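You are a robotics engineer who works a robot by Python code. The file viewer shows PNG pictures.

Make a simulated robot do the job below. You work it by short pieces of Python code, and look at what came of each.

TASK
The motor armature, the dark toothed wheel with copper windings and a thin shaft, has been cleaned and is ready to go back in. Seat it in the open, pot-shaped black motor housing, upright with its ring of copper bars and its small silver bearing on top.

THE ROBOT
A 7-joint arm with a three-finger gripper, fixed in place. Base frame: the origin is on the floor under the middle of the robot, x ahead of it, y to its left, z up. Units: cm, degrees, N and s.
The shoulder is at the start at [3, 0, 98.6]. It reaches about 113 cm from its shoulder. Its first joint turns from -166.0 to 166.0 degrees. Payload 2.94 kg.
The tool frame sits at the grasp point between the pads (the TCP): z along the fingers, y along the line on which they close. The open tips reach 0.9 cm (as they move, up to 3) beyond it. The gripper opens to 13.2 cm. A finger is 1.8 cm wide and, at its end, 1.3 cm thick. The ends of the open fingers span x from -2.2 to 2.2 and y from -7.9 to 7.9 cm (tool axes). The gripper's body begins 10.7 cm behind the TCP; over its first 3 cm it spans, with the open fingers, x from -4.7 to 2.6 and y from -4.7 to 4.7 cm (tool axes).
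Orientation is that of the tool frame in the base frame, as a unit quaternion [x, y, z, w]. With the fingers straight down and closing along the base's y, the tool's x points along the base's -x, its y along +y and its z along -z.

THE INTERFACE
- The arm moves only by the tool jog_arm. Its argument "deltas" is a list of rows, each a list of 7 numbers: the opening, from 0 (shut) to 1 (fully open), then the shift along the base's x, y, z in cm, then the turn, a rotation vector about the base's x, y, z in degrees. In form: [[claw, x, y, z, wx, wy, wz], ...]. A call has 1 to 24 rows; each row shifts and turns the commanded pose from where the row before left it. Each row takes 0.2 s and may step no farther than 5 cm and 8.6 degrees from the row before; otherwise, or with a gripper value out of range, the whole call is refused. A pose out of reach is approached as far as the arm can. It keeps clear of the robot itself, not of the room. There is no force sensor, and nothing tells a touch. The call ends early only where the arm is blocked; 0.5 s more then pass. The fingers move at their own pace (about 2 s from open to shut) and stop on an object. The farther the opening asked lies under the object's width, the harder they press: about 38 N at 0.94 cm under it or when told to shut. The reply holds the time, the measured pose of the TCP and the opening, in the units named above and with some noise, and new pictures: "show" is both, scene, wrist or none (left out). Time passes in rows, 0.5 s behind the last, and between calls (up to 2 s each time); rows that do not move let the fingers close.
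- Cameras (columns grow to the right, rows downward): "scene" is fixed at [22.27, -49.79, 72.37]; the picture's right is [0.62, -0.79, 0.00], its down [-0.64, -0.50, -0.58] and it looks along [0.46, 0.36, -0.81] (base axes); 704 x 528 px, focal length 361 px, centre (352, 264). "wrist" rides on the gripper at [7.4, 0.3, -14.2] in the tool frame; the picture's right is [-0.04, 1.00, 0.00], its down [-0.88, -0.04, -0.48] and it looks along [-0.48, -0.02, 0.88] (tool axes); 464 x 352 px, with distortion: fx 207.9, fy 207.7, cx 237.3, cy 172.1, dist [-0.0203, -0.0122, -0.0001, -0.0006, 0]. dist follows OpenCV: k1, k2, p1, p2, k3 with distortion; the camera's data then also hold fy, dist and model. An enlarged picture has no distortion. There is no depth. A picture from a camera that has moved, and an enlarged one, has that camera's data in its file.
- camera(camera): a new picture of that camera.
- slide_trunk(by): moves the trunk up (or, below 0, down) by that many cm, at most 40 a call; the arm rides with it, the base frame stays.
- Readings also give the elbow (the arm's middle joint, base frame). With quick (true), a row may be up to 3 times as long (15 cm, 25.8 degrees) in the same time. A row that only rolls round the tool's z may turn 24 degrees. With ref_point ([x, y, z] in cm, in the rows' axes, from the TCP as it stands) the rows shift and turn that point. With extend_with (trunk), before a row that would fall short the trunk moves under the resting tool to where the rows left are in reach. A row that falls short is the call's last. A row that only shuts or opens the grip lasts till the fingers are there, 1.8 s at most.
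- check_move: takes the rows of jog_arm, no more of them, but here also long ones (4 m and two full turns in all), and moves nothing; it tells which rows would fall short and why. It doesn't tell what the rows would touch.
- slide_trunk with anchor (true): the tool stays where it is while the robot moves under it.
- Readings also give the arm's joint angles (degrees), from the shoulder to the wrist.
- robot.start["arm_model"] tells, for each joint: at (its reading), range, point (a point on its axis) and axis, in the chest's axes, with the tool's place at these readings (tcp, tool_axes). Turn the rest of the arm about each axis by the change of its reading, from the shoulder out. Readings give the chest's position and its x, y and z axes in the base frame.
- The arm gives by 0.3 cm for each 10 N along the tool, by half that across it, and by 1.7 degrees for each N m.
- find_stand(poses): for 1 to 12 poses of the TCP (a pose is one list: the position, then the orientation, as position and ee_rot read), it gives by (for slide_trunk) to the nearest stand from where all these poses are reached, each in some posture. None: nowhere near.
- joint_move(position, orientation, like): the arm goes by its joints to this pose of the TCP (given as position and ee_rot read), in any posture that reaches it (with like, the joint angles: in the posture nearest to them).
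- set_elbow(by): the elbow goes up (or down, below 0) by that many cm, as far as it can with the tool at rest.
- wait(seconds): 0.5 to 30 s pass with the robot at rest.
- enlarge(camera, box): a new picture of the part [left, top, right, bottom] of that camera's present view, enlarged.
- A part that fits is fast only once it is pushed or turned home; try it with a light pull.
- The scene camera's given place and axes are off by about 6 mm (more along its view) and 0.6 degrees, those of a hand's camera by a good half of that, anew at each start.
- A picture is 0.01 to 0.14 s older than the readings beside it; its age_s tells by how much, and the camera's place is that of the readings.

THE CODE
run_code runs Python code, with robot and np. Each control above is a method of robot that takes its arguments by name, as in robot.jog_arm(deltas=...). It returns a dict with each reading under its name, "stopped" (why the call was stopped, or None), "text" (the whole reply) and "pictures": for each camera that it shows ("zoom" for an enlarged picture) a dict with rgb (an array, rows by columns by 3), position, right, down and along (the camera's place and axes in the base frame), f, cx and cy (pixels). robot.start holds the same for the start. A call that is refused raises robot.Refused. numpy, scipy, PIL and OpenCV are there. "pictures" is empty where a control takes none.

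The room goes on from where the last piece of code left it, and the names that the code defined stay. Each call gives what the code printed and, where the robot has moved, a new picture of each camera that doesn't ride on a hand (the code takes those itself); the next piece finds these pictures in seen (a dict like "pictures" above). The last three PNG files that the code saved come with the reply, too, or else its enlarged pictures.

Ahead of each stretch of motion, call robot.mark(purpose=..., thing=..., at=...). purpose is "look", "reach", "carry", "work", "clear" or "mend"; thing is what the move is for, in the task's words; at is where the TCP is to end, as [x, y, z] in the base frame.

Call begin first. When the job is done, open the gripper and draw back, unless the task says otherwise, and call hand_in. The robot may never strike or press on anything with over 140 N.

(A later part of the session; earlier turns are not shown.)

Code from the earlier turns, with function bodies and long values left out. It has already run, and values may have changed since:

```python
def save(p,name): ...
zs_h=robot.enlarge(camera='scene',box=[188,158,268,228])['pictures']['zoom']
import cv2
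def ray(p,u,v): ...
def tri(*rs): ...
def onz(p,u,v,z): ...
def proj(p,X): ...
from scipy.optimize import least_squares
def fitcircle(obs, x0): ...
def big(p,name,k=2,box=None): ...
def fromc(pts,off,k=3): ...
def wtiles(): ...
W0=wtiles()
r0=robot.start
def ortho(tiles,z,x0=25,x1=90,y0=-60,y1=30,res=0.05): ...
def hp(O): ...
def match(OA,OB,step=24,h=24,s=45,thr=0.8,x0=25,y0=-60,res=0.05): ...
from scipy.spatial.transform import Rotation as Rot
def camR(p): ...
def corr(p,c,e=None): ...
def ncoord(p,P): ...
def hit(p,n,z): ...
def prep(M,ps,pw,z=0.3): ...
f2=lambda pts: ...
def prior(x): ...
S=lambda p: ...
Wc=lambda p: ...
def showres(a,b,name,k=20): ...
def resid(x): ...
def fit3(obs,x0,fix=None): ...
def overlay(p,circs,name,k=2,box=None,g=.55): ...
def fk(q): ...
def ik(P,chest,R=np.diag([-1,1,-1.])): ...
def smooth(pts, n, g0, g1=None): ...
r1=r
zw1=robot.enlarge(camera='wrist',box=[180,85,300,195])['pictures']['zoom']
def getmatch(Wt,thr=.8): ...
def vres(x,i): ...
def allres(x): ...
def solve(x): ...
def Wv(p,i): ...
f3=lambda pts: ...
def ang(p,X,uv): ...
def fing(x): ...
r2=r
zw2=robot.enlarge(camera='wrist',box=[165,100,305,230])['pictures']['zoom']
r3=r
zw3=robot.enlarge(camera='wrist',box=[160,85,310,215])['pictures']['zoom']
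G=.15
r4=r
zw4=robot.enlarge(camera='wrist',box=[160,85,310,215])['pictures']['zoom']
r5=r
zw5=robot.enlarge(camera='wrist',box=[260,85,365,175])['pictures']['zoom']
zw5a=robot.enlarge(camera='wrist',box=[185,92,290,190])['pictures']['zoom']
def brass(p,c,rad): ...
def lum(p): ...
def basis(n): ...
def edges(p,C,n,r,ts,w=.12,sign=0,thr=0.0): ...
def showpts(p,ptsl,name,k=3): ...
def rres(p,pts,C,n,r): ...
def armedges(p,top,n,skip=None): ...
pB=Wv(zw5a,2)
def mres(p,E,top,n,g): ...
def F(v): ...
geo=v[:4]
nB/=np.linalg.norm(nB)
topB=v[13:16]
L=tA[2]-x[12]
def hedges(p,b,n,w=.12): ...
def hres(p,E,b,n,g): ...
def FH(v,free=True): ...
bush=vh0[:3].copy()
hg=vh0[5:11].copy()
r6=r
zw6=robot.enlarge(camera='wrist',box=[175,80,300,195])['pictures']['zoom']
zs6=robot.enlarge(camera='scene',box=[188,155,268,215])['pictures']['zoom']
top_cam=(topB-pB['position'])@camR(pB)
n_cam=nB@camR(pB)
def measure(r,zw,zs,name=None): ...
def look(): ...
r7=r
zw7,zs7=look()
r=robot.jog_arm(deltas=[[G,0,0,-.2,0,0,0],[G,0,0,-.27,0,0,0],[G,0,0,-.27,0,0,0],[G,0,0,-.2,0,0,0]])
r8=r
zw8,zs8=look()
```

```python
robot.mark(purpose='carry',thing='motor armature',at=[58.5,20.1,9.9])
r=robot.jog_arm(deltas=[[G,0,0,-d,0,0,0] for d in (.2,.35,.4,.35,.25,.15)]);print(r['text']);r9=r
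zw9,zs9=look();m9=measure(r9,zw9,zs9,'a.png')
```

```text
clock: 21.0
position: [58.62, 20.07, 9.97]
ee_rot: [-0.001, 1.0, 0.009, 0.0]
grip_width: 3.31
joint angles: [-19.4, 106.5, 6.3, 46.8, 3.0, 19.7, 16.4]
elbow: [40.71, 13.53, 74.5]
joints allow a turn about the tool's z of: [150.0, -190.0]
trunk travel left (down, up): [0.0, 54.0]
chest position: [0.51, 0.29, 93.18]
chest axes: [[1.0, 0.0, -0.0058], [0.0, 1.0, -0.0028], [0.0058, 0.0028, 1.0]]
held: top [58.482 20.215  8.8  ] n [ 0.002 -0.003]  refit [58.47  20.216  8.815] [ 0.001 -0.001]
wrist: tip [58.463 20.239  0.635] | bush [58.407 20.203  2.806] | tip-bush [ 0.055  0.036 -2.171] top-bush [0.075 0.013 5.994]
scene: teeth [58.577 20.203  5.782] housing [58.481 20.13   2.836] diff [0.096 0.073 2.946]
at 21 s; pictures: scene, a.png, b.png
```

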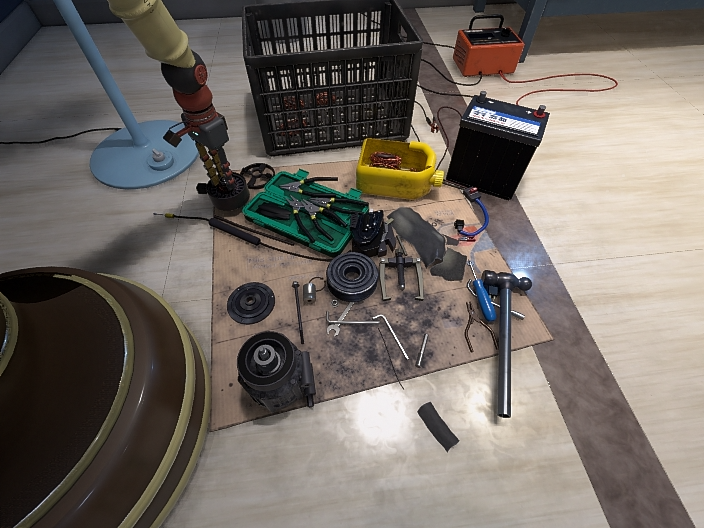

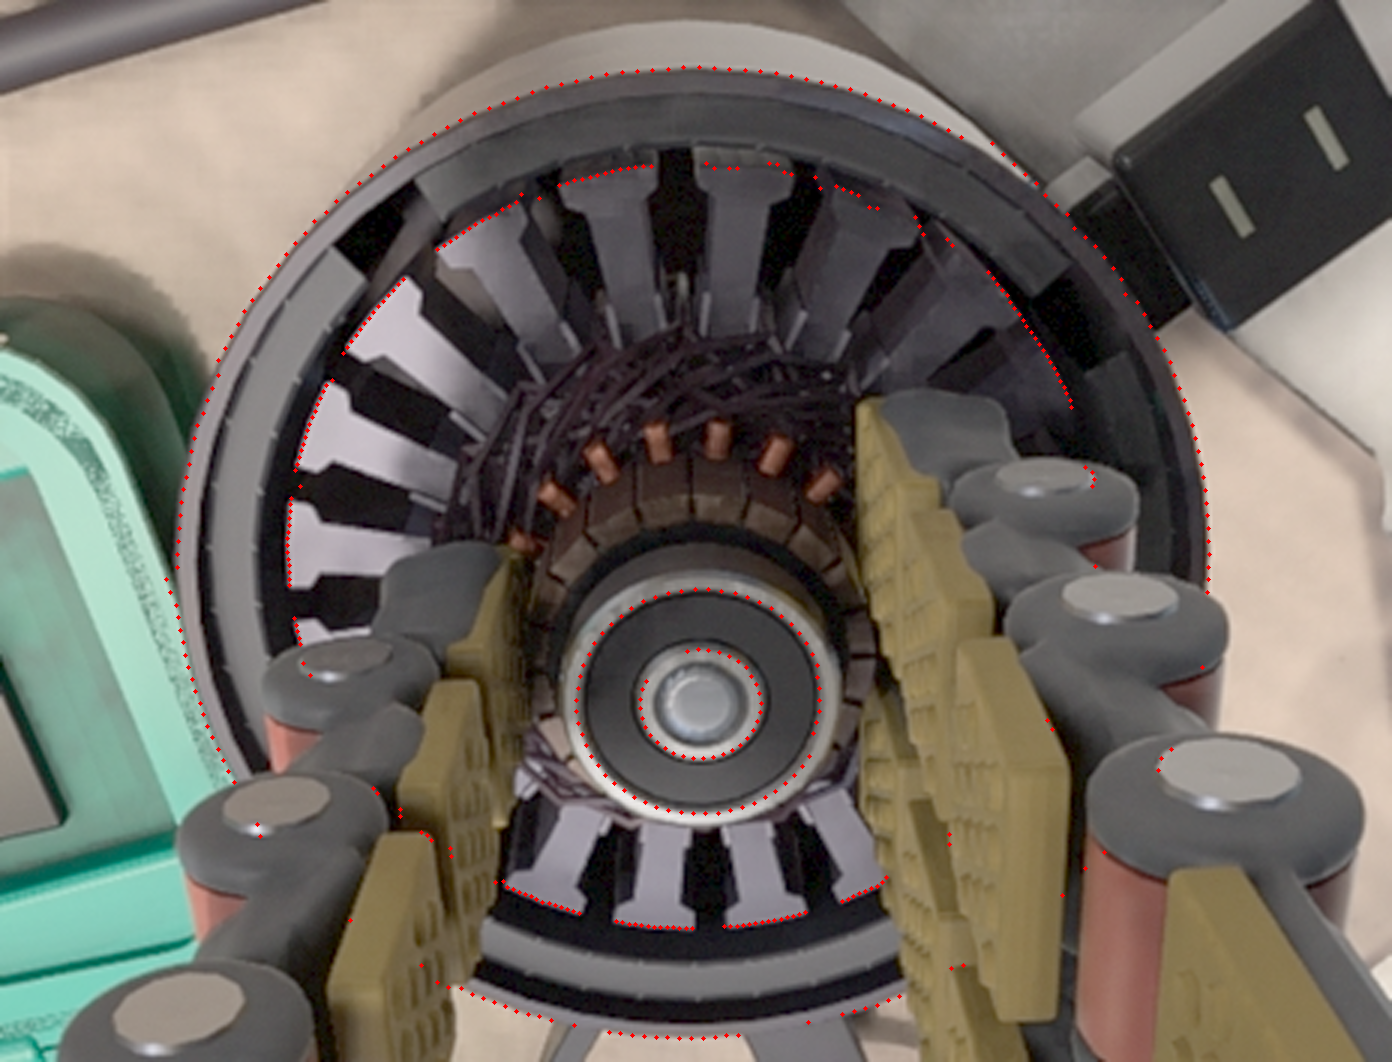

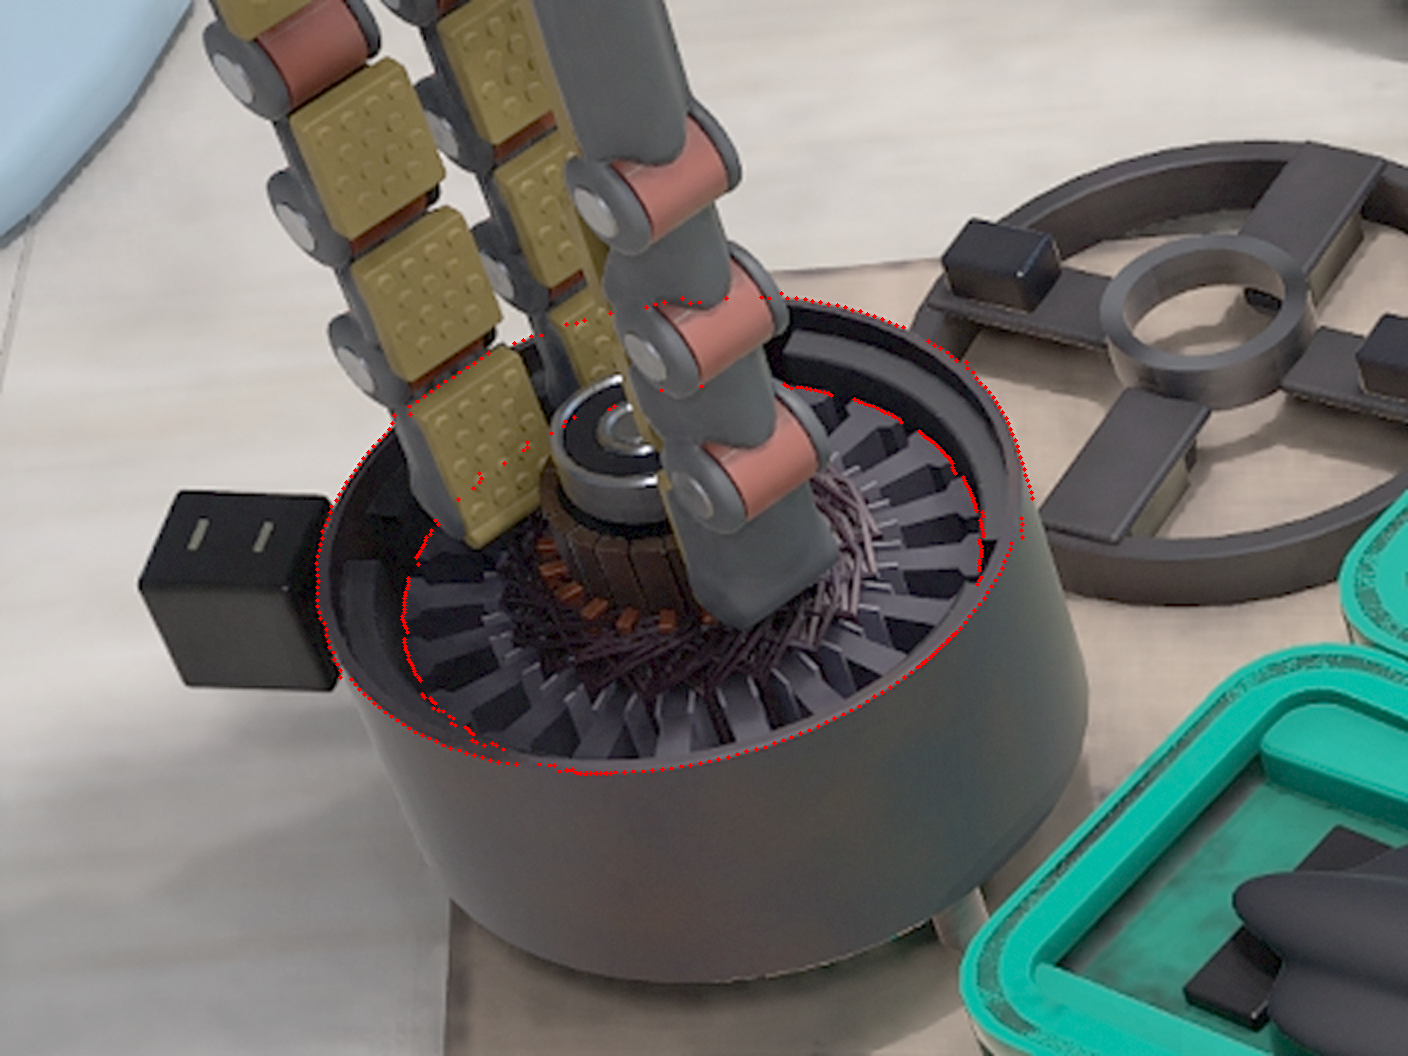

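```python
robot.mark(purpose='work',thing='motor armature',at=[58.5,20.1,9.8])
r=robot.jog_arm(deltas=[[G,-.02,-.01,-.15,0,0,0],[G,-.02,-.01,-.15,0,0,0],[G,0,0,-.12,0,0,0]]);print(r['text']);r10=r
zw10,zs10=look();m10=measure(r10,zw10,zs10,'a.png')
def shift(a,b,box):
    x0,y0,x1,y1=box;A=lum(a).astype(np.float32);B=lum(b).astype(np.float32)
    R=cv2.matchTemplate(B[y0-15:y1+15,x0-15:x1+15],A[y0:y1,x0:x1],cv2.TM_CCOEFF_NORMED);i,j=np.unravel_index(R.argmax(),R.shape)
    return np.array([j-15+.5*(R[i,j-1]-R[i,j+1])/(R[i,j-1]-2*R[i,j]+R[i,j+1]),i-15+.5*(R[i-1,j]-R[i+1,j])/(R[i-1,j]-2*R[i,j]+R[i+1,j])]),R.max()
print('teeth px',shift(zs9,zs10,(290,325,400,360)),'finger px',shift(zs9,zs10,(320,160,390,260)),'housing px',shift(zs9,zs10,(65,240,165,350)))
```

```text
clock: 21.7
position: [58.64, 20.08, 9.97]
ee_rot: [-0.001, 1.0, 0.008, -0.001]
grip_width: 3.31
joint angles: [-19.5, 106.9, 6.1, 46.3, 2.8, 20.3, 16.7]
elbow: [41.13, 13.29, 74.51]
joints allow a turn about the tool's z of: [150.0, -190.0]
trunk travel left (down, up): [0.0, 54.0]
chest position: [0.47, 0.18, 93.29]
chest axes: [[1.0, 0.0, -0.0048], [0.0, 1.0, -0.0024], [0.0048, 0.0024, 1.0]]
held: top [58.654 20.358  8.836] n [ 0.003 -0.002]  refit [58.641 20.359  8.852] [0.001 0.   ]
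wrist: tip [58.629 20.371  0.671] | bush [58.471 20.117  2.846] | tip-bush [ 0.158  0.254 -2.175] top-bush [0.183 0.241 5.99 ]
scene: teeth [58.67  20.382  5.778] housing [58.478 20.121  2.841] diff [0.191 0.261 2.937]
teeth px (array([ 0.252, -0.127]), np.float32(0.9502761)) finger px (array([ 0.763, -0.106]), np.float32(0.98077834)) housing px (array([0.047, 0.041]), np.float32(0.99821407))
at 22 s; pictures: scene, a.png, b.png
```

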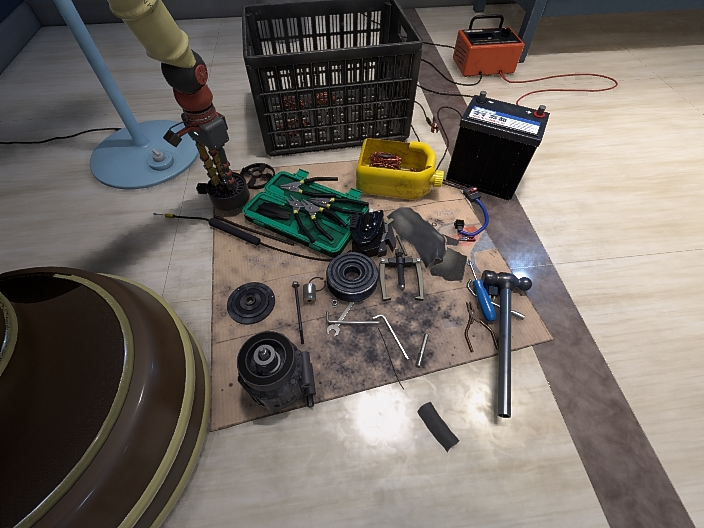

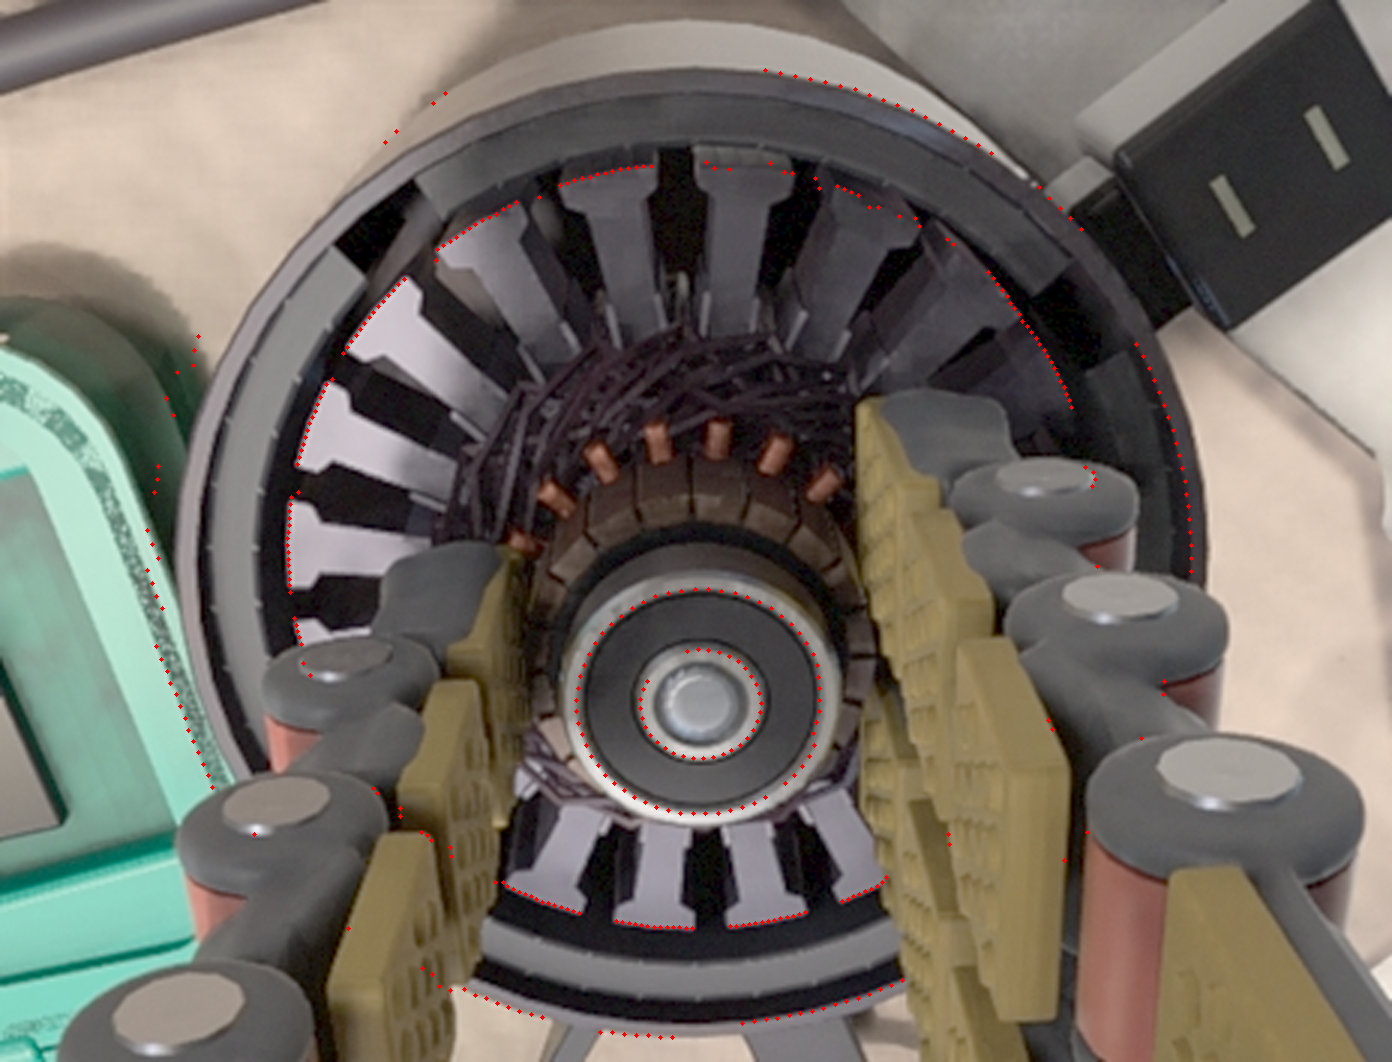

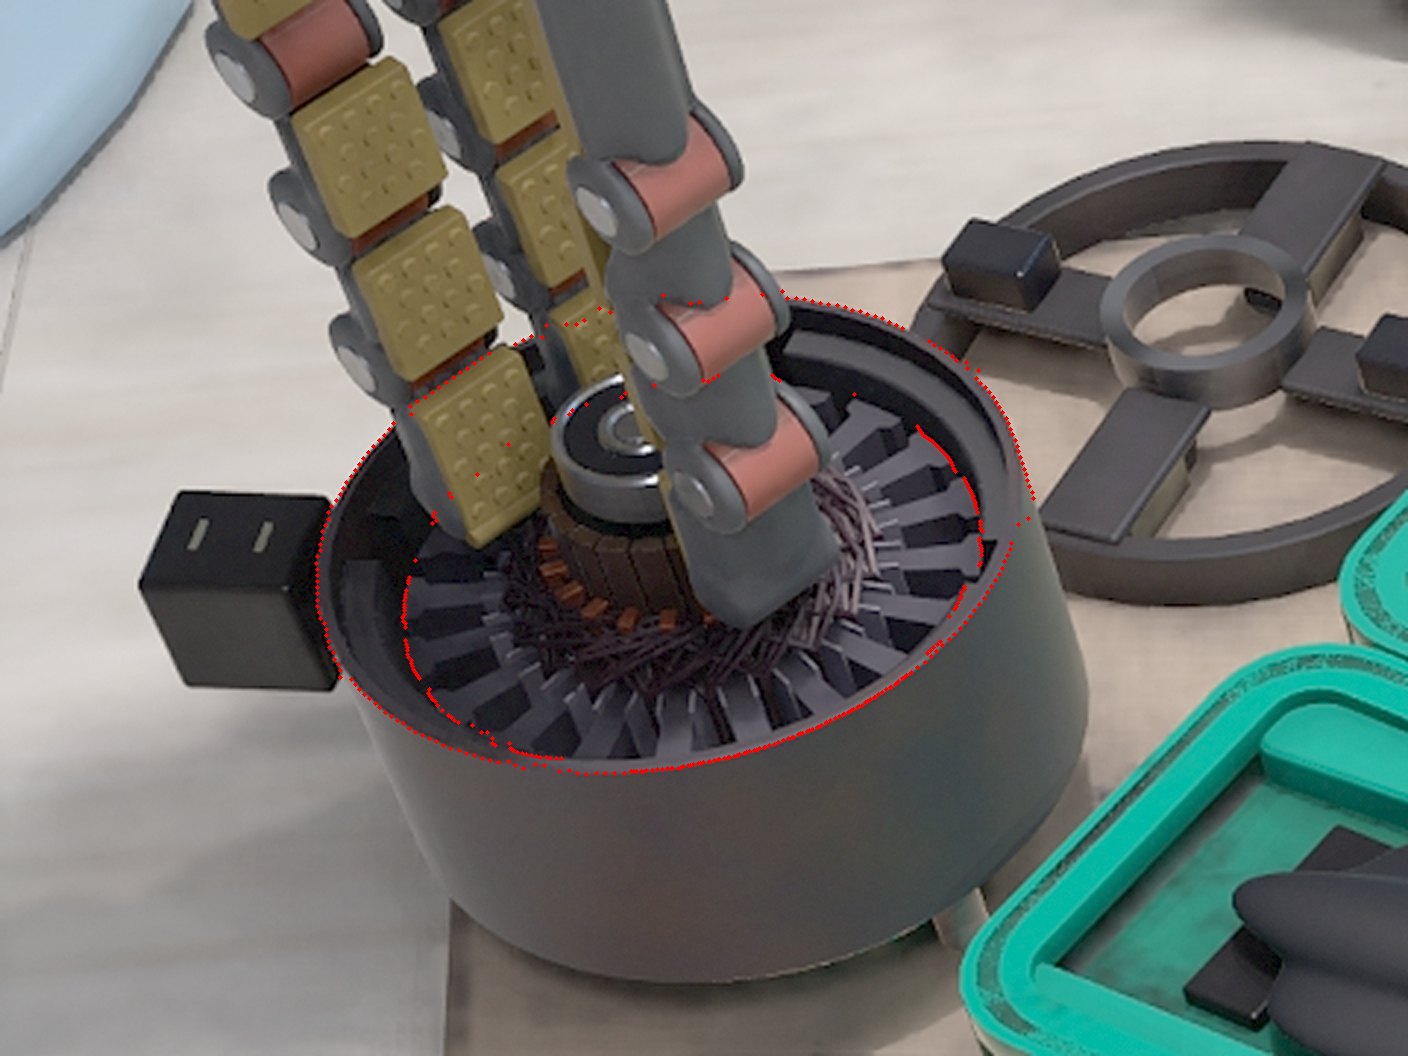

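```python
q=S(zs_h);mb=fromc([(443,583),(500,520),(600,447),(700,398),(780,375),(848,366),(925,372),(1000,387),(1060,413),(1100,440)],(100,70))
q5=Wv(zw5,2);mb5=f3([(946,337),(958,420),(948,530),(905,640),(850,715),(797,765),(750,805),(650,840),(540,850)])
for p,pts in ((q,mb),(q5,mb5)):
    f=least_squares(lambda z:rres(p,pts,np.array([bush[0],bush[1],z[0]]),[0,0,1],4.5),[3.],loss='cauchy',f_scale=.05);print('magnet bottom',f.x,f.fun.round(2))
print('magnet top',bush[2]+hg[4])
zb=robot.enlarge(camera='scene',box=[212,185,256,218])['pictures']['zoom'];big(zb,'a.png',2)
zb=robot.enlarge(camera='wrist',box=[150,60,330,200])['pictures']['zoom'];big(zb,'b.png',2)
```

```text
magnet bottom [3.229] [ 0.04 -0.07 -0.11 -0.02  0.05  0.08  0.01  0.   -0.03 -0.05]
magnet bottom [3.302] [ 0.02 -0.05 -0.06 -0.02  0.    0.03  0.14  0.05 -0.03]
magnet top 6.3589298569405655
at 22 s; pictures: a.png, b.png
```

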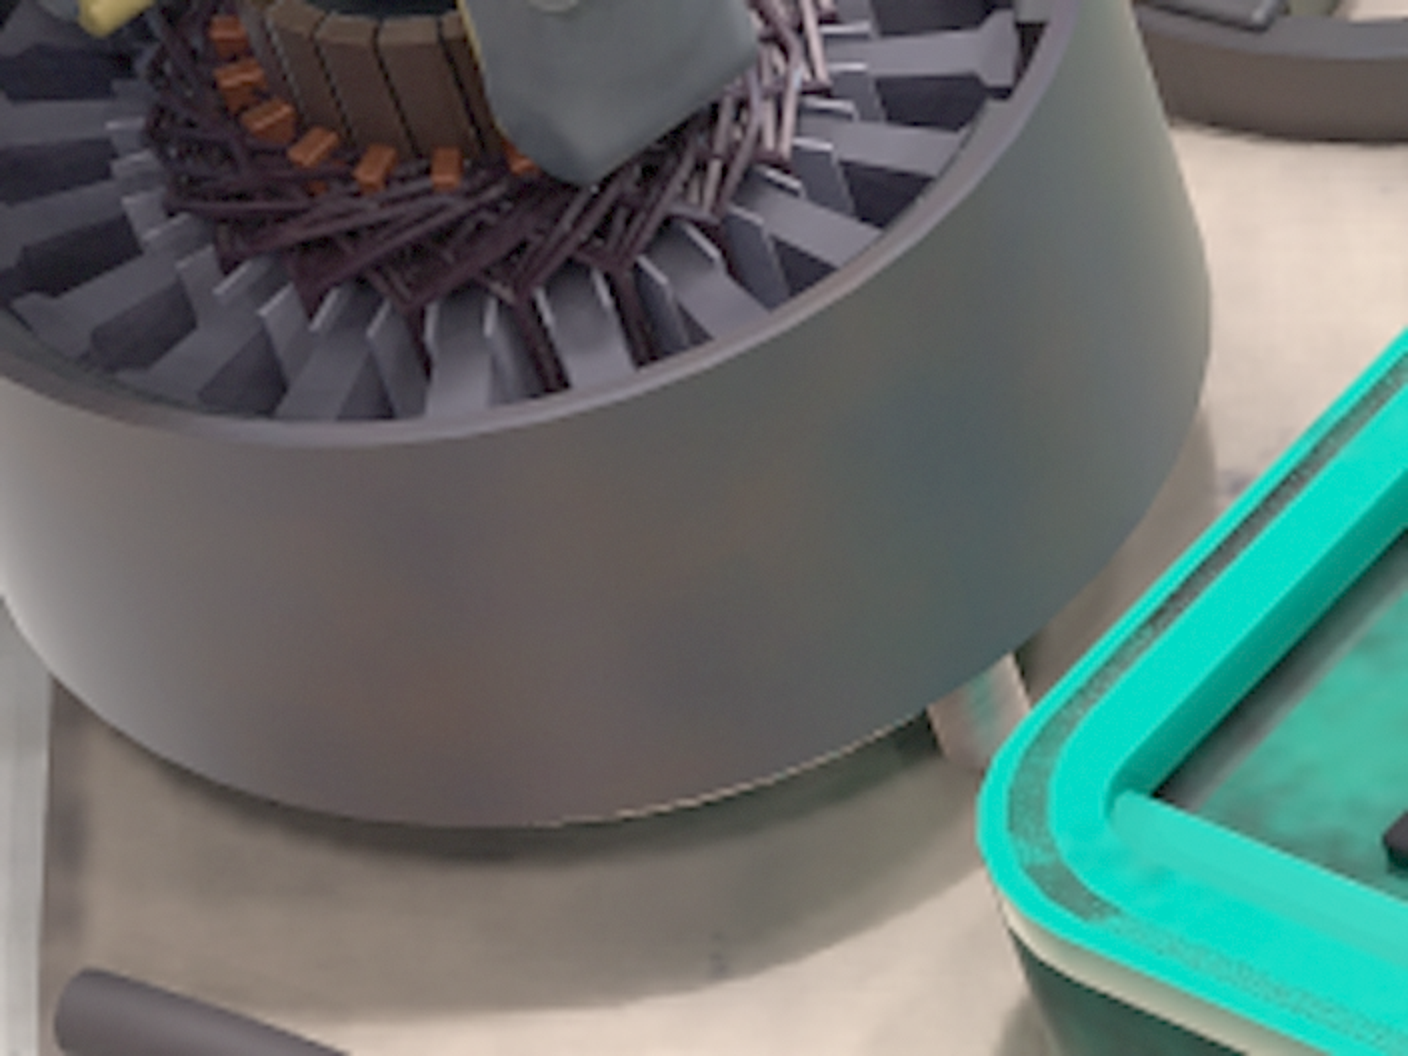

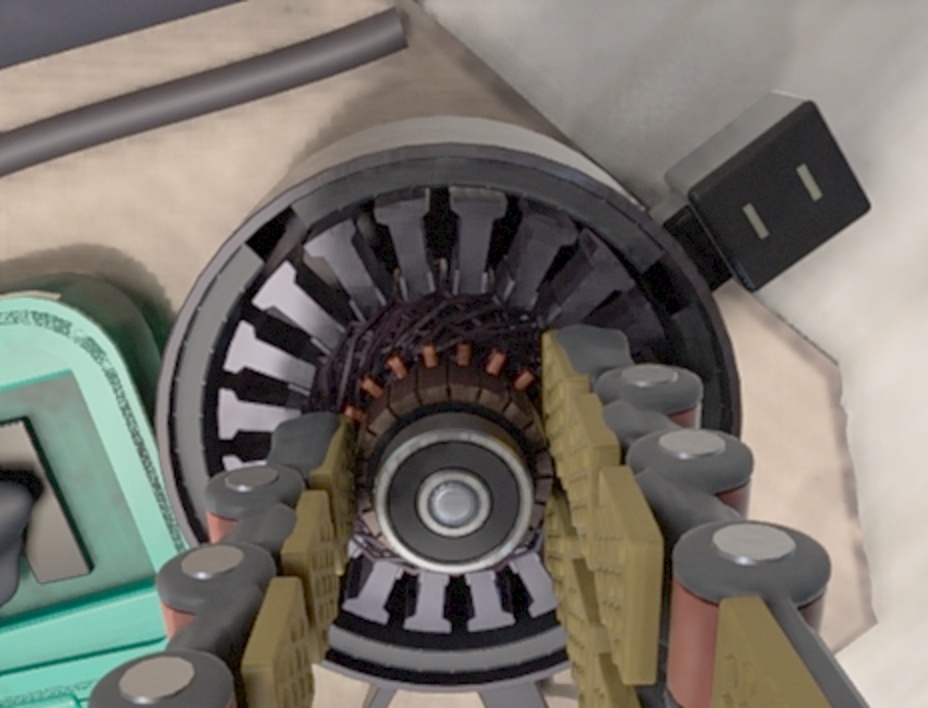

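```python
robot.mark(purpose='clear',thing='motor armature',at=[58.5,20.1,24])
rows=[[G,0,0,.2,0,0,0],[G,0,0,.2,0,0,0],[.40,0,0,0,0,0,0],[.40,0,0,0,0,0,0]]
up=smooth([[0,0,0],[0,0,14]],9,.40)
for i,q_ in enumerate(up): q_[0]=[.42,.45,.55,.7,.85,1,1,1,1][i]
r=robot.jog_arm(deltas=rows+up);print(r['text']);r11=r
zwf=robot.enlarge(camera='wrist',box=[185,55,290,150])['pictures']['zoom'];big(zwf,'a.png',3)
zsf=robot.enlarge(camera='scene',box=[188,155,268,215])['pictures']['zoom'];big(zsf,'b.png',2)
print('teeth px',shift(zs10,zsf,(290,335,380,365)),'housing px',shift(zs6,zsf,(65,240,160,350)))
```

```text
clock: 25.3
position: [58.5, 20.18, 23.96]
ee_rot: [-0.002, 1.0, 0.007, 0.001]
grip_width: 13.16
joint angles: [-19.6, 82.1, 13.8, 69.2, 2.7, 14.1, 16.7]
elbow: [44.38, 14.56, 89.86]
joints allow a turn about the tool's z of: [150.0, -180.0]
trunk travel left (down, up): [0.0, 54.0]
chest position: [0.59, 0.27, 93.33]
chest axes: [[1.0, 0.0, -0.0058], [0.0, 1.0, -0.0028], [0.0058, 0.0028, 1.0]]
teeth px (array([-0.309, -0.091]), np.float32(0.80405843)) housing px (array([ 0.008, -0.197]), np.float32(0.9875869))
at 25 s; pictures: scene, a.png, b.png
```

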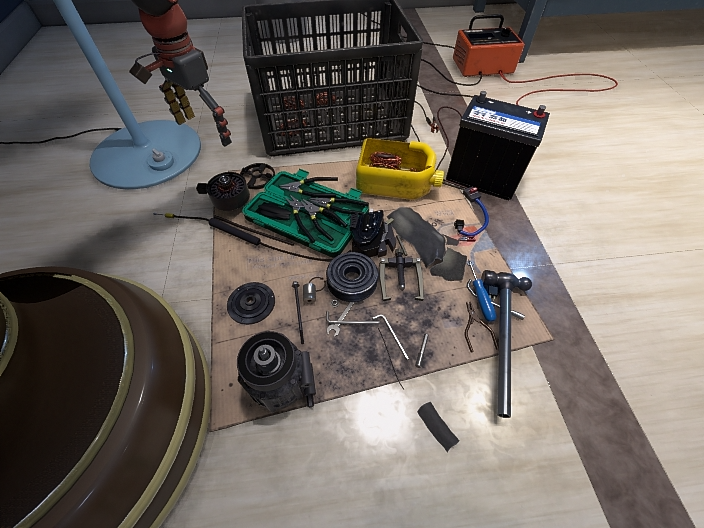

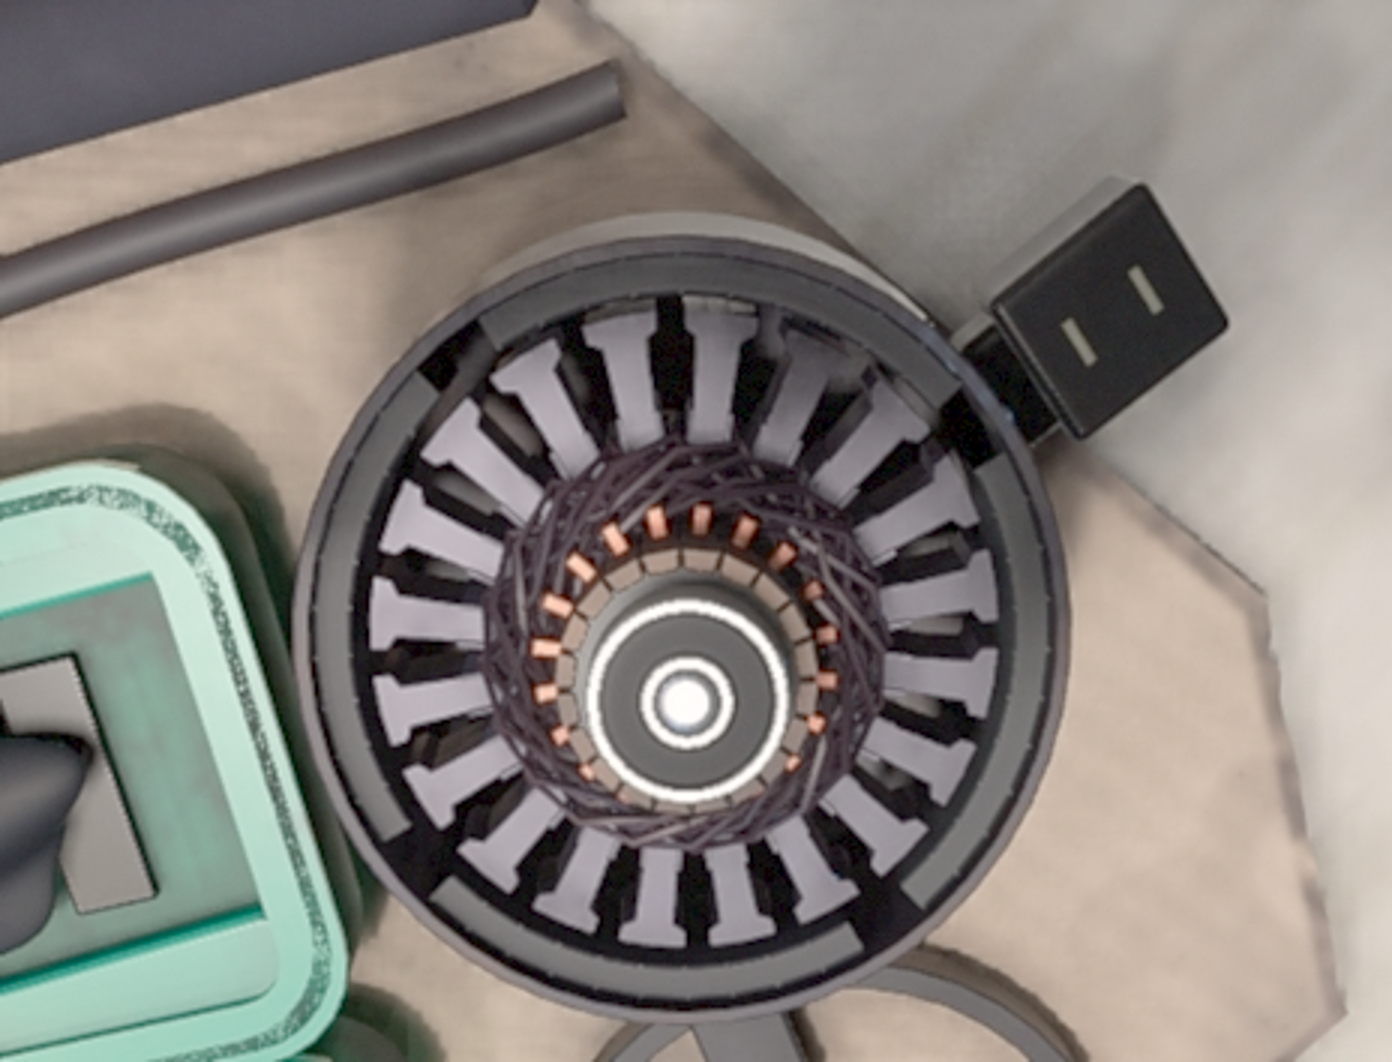

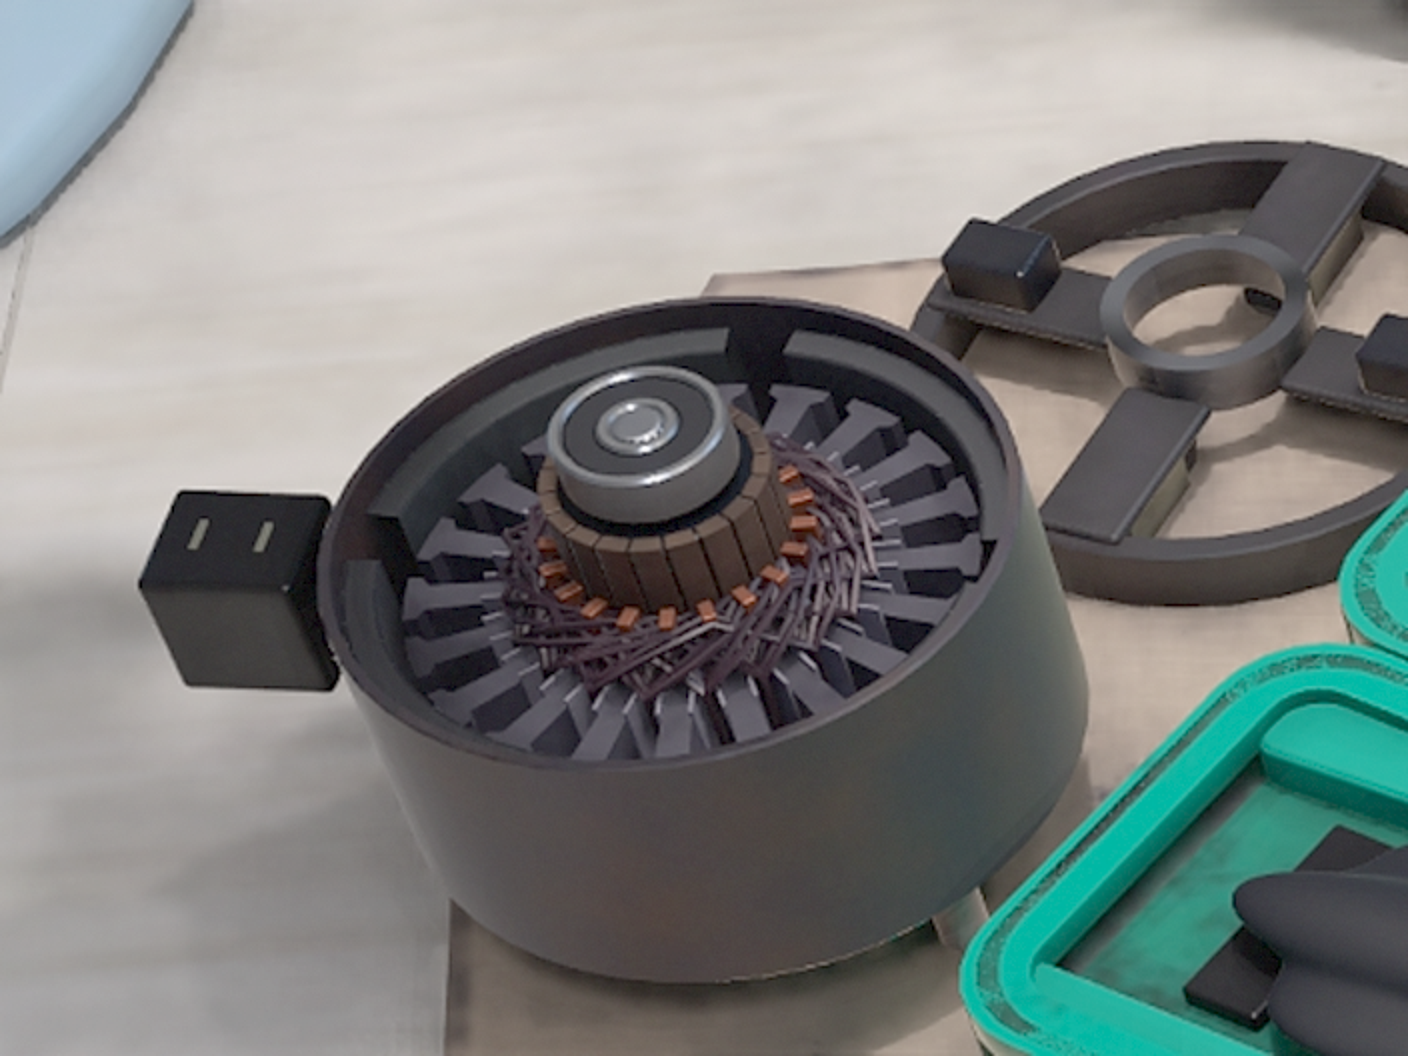

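Request:
hand_in()

```text
Handed in.
```

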